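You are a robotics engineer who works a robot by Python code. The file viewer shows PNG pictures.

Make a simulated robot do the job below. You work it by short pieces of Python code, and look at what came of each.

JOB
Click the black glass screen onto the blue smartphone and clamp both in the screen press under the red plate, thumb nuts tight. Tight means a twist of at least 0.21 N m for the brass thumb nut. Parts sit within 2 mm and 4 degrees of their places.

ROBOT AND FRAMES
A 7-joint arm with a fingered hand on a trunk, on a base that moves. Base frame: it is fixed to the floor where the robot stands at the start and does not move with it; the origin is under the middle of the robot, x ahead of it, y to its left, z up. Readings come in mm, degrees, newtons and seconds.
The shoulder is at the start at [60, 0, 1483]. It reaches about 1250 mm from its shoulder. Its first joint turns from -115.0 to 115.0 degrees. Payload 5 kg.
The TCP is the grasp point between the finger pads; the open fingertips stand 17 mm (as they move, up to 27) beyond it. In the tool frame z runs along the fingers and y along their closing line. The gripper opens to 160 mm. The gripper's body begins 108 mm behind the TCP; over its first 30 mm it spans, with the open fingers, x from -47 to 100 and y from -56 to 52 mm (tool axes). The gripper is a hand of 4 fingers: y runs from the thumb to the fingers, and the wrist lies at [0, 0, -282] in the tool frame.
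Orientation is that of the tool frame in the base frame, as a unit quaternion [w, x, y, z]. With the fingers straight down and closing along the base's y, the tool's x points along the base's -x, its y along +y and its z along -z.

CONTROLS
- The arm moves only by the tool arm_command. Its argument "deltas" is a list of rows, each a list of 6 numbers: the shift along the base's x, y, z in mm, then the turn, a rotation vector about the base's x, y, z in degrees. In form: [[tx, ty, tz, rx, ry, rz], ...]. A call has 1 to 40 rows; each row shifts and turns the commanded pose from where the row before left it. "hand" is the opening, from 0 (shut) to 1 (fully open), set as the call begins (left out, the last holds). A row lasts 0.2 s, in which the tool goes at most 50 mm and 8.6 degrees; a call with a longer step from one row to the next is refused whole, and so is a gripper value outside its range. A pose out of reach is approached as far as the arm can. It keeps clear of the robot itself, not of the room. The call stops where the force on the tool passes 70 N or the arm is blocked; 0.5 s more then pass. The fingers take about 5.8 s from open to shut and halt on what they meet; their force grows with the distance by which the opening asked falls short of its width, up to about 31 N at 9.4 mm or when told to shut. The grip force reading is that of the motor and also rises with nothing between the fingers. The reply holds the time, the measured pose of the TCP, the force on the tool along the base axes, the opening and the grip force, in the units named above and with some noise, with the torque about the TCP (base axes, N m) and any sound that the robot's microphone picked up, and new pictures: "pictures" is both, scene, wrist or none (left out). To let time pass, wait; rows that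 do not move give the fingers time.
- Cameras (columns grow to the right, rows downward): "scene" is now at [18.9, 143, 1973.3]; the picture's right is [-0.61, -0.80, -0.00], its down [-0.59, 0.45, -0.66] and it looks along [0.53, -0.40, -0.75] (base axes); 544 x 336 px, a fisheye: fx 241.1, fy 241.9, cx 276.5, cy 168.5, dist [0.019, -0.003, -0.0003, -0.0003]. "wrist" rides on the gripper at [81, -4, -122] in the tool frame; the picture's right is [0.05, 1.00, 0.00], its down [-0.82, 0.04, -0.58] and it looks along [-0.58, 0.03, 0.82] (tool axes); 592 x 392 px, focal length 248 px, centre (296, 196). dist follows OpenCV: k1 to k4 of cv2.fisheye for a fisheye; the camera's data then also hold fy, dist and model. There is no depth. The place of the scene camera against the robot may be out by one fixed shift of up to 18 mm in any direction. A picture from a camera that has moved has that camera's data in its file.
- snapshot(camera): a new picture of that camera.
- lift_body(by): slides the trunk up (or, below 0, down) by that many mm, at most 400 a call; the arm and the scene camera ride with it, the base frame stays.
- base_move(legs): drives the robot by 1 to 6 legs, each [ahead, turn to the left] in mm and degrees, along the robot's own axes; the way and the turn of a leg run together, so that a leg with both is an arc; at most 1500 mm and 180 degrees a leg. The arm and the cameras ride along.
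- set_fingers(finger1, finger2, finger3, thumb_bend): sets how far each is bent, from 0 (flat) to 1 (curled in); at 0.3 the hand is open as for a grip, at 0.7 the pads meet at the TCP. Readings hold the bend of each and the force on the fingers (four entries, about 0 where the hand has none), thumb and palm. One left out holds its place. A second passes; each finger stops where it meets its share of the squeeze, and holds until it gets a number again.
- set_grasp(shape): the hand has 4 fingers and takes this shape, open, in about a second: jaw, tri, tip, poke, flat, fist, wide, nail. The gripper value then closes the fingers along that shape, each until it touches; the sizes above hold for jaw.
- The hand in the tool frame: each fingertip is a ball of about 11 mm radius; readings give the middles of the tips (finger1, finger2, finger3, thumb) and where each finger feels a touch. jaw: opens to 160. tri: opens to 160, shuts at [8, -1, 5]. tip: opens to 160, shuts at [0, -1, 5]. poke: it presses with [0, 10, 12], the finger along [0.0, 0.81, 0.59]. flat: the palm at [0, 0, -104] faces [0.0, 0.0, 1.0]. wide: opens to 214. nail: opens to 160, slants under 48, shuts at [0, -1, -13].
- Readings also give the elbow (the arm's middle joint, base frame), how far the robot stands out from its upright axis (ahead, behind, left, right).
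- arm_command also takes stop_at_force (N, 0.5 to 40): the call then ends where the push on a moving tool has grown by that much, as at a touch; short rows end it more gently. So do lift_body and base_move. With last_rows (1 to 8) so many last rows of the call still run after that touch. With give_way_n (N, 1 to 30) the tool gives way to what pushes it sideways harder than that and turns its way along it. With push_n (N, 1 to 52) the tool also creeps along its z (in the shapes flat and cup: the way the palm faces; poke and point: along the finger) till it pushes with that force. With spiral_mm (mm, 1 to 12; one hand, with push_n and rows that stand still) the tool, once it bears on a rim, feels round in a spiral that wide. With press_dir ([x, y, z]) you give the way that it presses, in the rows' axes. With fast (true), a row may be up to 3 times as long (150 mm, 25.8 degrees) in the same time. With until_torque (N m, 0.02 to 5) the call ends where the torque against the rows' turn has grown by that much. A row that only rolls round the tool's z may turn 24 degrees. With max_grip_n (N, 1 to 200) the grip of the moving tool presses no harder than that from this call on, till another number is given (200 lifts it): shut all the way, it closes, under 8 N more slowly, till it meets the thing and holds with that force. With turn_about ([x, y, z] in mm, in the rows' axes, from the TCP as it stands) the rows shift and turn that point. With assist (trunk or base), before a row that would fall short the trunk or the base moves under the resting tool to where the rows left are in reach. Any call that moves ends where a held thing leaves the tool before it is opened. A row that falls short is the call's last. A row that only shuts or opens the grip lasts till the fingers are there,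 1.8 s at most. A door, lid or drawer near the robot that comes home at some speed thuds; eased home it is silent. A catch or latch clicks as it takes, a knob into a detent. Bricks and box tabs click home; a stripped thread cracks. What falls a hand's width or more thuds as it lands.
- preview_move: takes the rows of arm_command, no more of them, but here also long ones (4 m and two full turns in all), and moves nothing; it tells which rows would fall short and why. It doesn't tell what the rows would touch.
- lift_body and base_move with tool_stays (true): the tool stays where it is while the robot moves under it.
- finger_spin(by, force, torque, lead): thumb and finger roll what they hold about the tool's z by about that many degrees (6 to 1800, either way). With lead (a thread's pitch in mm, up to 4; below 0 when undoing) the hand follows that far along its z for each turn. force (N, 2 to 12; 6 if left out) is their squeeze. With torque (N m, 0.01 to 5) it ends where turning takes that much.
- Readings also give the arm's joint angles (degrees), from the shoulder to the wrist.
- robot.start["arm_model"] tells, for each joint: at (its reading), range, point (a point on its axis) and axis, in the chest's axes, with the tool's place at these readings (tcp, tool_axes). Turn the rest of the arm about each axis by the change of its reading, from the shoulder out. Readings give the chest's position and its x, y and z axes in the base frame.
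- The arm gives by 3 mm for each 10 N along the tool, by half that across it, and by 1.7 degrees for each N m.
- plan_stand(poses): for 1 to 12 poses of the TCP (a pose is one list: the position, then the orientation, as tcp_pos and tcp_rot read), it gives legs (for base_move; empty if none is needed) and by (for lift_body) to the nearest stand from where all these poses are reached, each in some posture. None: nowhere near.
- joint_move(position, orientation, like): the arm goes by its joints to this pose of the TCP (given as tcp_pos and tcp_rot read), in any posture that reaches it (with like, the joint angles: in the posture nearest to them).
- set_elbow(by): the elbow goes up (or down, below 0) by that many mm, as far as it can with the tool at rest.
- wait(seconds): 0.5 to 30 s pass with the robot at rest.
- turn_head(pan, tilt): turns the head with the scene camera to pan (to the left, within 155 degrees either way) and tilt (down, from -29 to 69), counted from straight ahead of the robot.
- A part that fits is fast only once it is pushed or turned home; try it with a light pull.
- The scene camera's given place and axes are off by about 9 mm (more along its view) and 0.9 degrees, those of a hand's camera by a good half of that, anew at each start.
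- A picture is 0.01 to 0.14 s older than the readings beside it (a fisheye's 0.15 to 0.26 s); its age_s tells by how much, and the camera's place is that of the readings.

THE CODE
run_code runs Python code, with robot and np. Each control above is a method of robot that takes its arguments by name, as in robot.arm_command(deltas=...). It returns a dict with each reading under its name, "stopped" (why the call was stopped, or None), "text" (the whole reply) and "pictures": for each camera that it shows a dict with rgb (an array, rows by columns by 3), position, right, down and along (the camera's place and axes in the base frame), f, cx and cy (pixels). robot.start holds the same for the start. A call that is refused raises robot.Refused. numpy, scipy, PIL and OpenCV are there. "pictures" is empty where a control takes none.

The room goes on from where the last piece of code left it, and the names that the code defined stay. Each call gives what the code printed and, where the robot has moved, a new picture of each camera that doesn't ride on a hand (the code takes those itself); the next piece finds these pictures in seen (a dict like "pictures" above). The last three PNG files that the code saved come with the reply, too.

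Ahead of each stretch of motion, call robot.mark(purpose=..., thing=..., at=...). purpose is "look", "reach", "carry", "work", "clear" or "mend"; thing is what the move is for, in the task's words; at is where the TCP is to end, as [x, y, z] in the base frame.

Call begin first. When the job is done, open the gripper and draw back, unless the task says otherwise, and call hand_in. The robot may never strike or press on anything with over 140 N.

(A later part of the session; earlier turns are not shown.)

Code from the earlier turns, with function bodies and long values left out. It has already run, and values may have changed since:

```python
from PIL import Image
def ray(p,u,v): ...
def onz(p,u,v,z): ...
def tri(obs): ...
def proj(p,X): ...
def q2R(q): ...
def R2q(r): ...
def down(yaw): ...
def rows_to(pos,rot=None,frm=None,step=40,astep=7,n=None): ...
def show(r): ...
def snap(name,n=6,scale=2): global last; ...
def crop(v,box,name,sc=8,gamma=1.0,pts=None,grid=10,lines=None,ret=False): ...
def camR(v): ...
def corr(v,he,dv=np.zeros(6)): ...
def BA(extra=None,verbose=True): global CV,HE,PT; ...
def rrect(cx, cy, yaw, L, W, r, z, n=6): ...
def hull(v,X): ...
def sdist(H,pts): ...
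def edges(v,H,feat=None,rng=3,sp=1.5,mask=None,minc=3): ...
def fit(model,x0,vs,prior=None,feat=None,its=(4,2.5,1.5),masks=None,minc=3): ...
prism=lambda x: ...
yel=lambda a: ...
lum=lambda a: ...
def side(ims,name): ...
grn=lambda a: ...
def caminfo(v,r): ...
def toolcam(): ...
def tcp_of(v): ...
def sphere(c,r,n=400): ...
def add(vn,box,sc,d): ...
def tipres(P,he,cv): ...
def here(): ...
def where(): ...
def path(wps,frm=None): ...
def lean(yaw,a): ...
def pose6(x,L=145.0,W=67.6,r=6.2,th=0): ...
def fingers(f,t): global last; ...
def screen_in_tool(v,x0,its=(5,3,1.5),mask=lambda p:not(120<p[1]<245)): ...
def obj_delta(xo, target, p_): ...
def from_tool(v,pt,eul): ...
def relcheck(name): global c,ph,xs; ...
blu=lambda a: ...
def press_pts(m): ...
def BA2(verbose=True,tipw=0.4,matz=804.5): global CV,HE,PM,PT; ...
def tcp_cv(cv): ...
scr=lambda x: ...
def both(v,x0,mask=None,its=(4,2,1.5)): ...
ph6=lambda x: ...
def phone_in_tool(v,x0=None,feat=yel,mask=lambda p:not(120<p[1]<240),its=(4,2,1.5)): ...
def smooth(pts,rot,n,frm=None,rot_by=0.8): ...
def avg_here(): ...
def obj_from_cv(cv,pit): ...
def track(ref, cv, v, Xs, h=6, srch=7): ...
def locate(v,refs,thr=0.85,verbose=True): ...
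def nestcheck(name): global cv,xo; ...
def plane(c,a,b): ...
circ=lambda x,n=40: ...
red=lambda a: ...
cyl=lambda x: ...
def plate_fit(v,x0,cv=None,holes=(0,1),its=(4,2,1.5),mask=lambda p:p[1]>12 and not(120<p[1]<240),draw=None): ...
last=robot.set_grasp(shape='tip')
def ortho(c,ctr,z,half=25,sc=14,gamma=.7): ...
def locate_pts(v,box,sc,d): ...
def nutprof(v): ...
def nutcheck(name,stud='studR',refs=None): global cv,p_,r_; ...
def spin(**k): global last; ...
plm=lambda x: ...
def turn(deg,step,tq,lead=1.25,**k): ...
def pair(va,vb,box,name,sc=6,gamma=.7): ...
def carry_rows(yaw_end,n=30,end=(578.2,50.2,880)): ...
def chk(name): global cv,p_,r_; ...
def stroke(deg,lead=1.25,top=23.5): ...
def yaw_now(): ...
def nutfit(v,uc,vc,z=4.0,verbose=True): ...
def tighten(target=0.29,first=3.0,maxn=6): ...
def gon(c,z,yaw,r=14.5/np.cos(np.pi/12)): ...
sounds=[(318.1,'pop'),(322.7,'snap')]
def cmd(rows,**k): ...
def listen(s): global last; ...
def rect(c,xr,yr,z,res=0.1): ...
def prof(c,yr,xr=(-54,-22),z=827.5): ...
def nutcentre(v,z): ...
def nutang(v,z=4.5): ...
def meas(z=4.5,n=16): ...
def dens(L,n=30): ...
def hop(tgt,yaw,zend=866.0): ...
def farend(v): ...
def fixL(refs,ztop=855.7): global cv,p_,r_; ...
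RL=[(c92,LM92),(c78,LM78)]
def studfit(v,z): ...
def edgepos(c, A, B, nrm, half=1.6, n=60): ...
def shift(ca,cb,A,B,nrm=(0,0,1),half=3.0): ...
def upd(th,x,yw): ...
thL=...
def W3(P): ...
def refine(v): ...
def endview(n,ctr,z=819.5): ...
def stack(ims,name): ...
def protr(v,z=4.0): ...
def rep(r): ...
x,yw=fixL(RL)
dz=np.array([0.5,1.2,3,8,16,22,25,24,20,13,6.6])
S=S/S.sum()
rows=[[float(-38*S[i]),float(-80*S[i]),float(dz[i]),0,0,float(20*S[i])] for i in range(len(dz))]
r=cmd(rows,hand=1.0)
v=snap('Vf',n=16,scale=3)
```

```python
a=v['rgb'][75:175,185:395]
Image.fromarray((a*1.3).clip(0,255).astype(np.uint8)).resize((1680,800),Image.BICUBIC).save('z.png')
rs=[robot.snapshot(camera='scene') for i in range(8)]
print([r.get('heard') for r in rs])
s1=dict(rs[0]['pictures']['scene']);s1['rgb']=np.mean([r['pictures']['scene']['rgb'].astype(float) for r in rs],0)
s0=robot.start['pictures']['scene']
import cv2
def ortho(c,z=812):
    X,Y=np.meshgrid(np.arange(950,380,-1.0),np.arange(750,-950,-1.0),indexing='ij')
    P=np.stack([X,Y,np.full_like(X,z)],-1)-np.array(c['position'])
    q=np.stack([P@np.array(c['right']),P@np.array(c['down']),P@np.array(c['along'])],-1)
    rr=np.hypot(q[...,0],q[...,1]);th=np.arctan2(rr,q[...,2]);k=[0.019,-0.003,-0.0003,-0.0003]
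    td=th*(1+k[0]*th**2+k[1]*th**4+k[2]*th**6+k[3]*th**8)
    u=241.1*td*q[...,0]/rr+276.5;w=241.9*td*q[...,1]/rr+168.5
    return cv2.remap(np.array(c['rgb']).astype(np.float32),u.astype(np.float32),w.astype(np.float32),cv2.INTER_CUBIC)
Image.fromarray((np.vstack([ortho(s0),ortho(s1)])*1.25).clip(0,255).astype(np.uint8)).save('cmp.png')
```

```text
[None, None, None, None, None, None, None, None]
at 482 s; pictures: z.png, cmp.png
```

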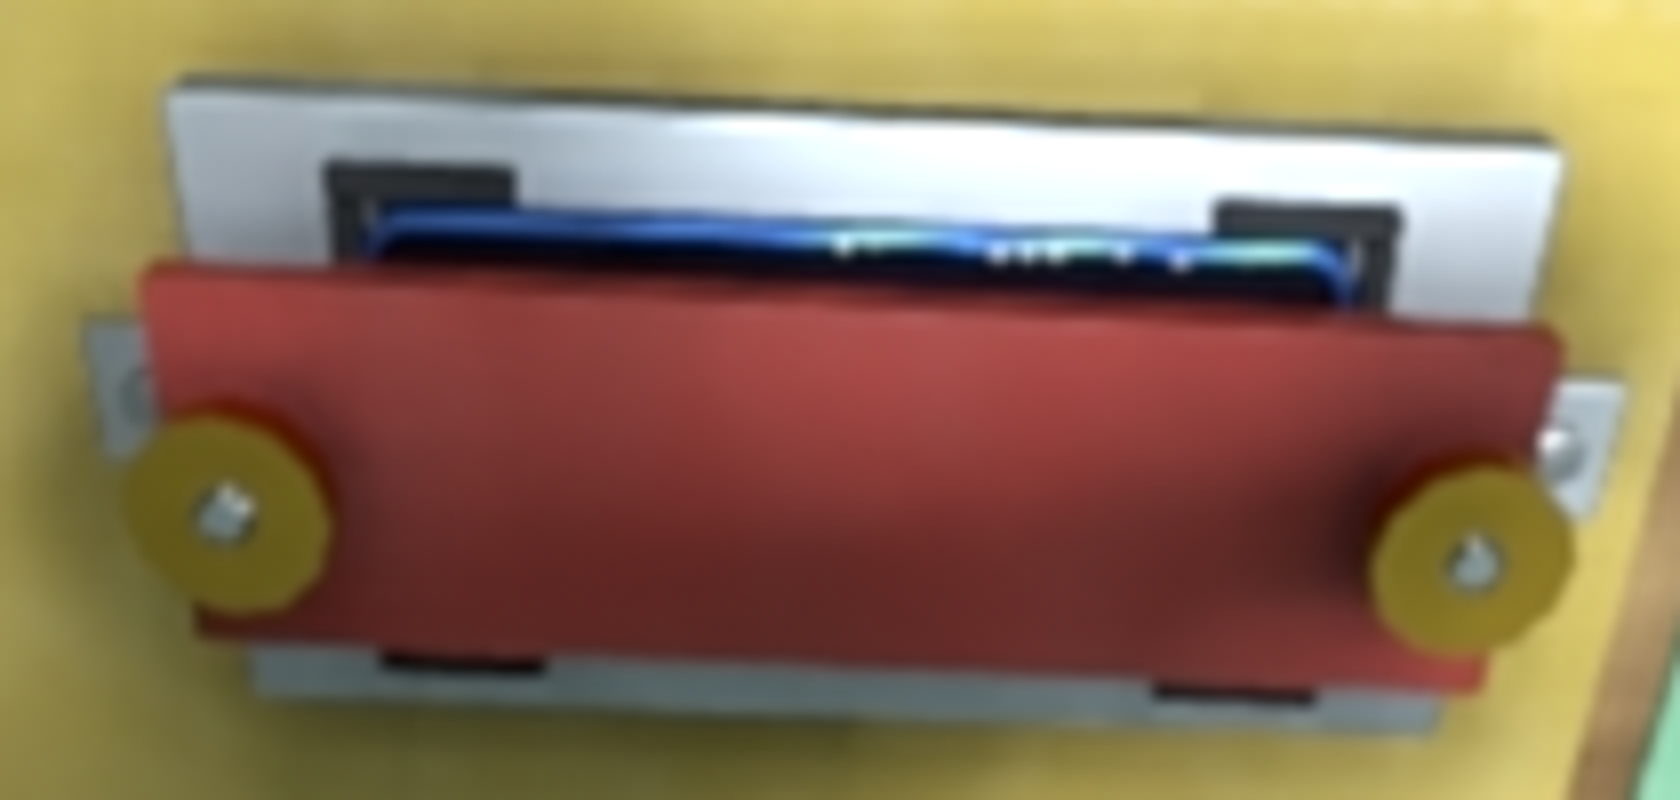

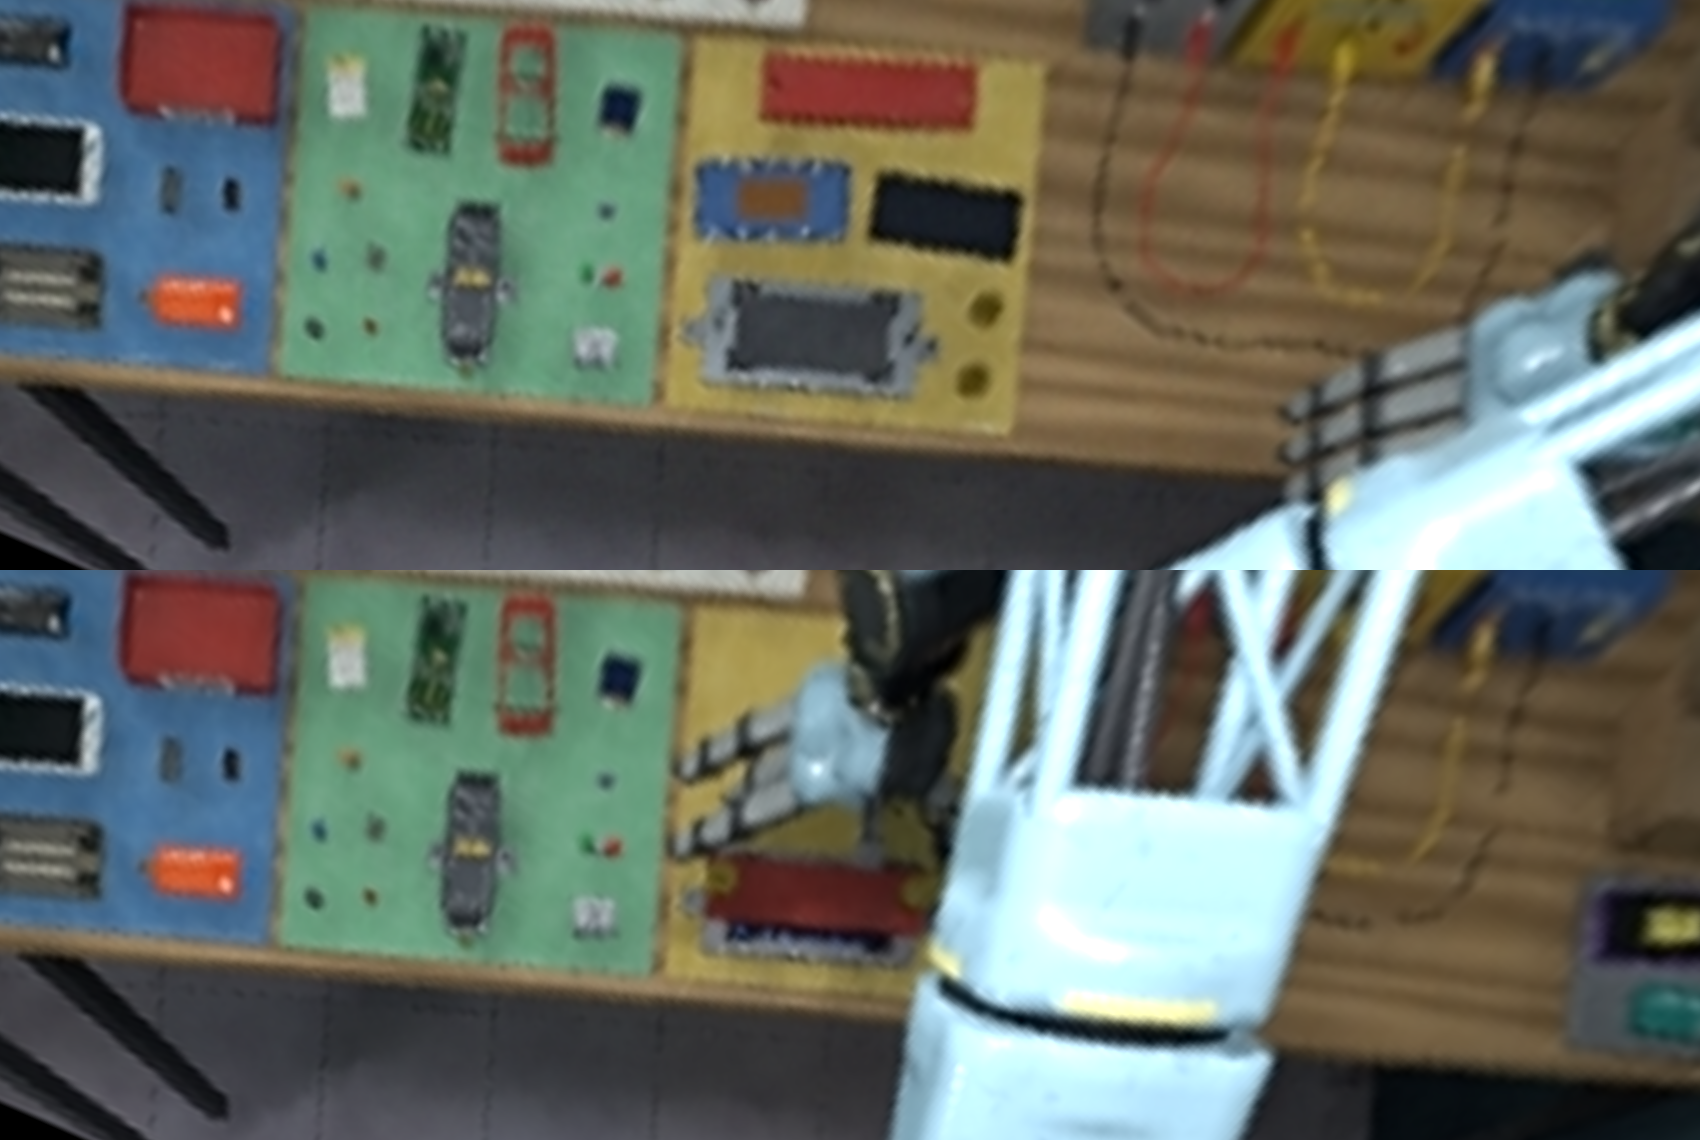

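Request:
hand_in()

```text
Handed in.
```

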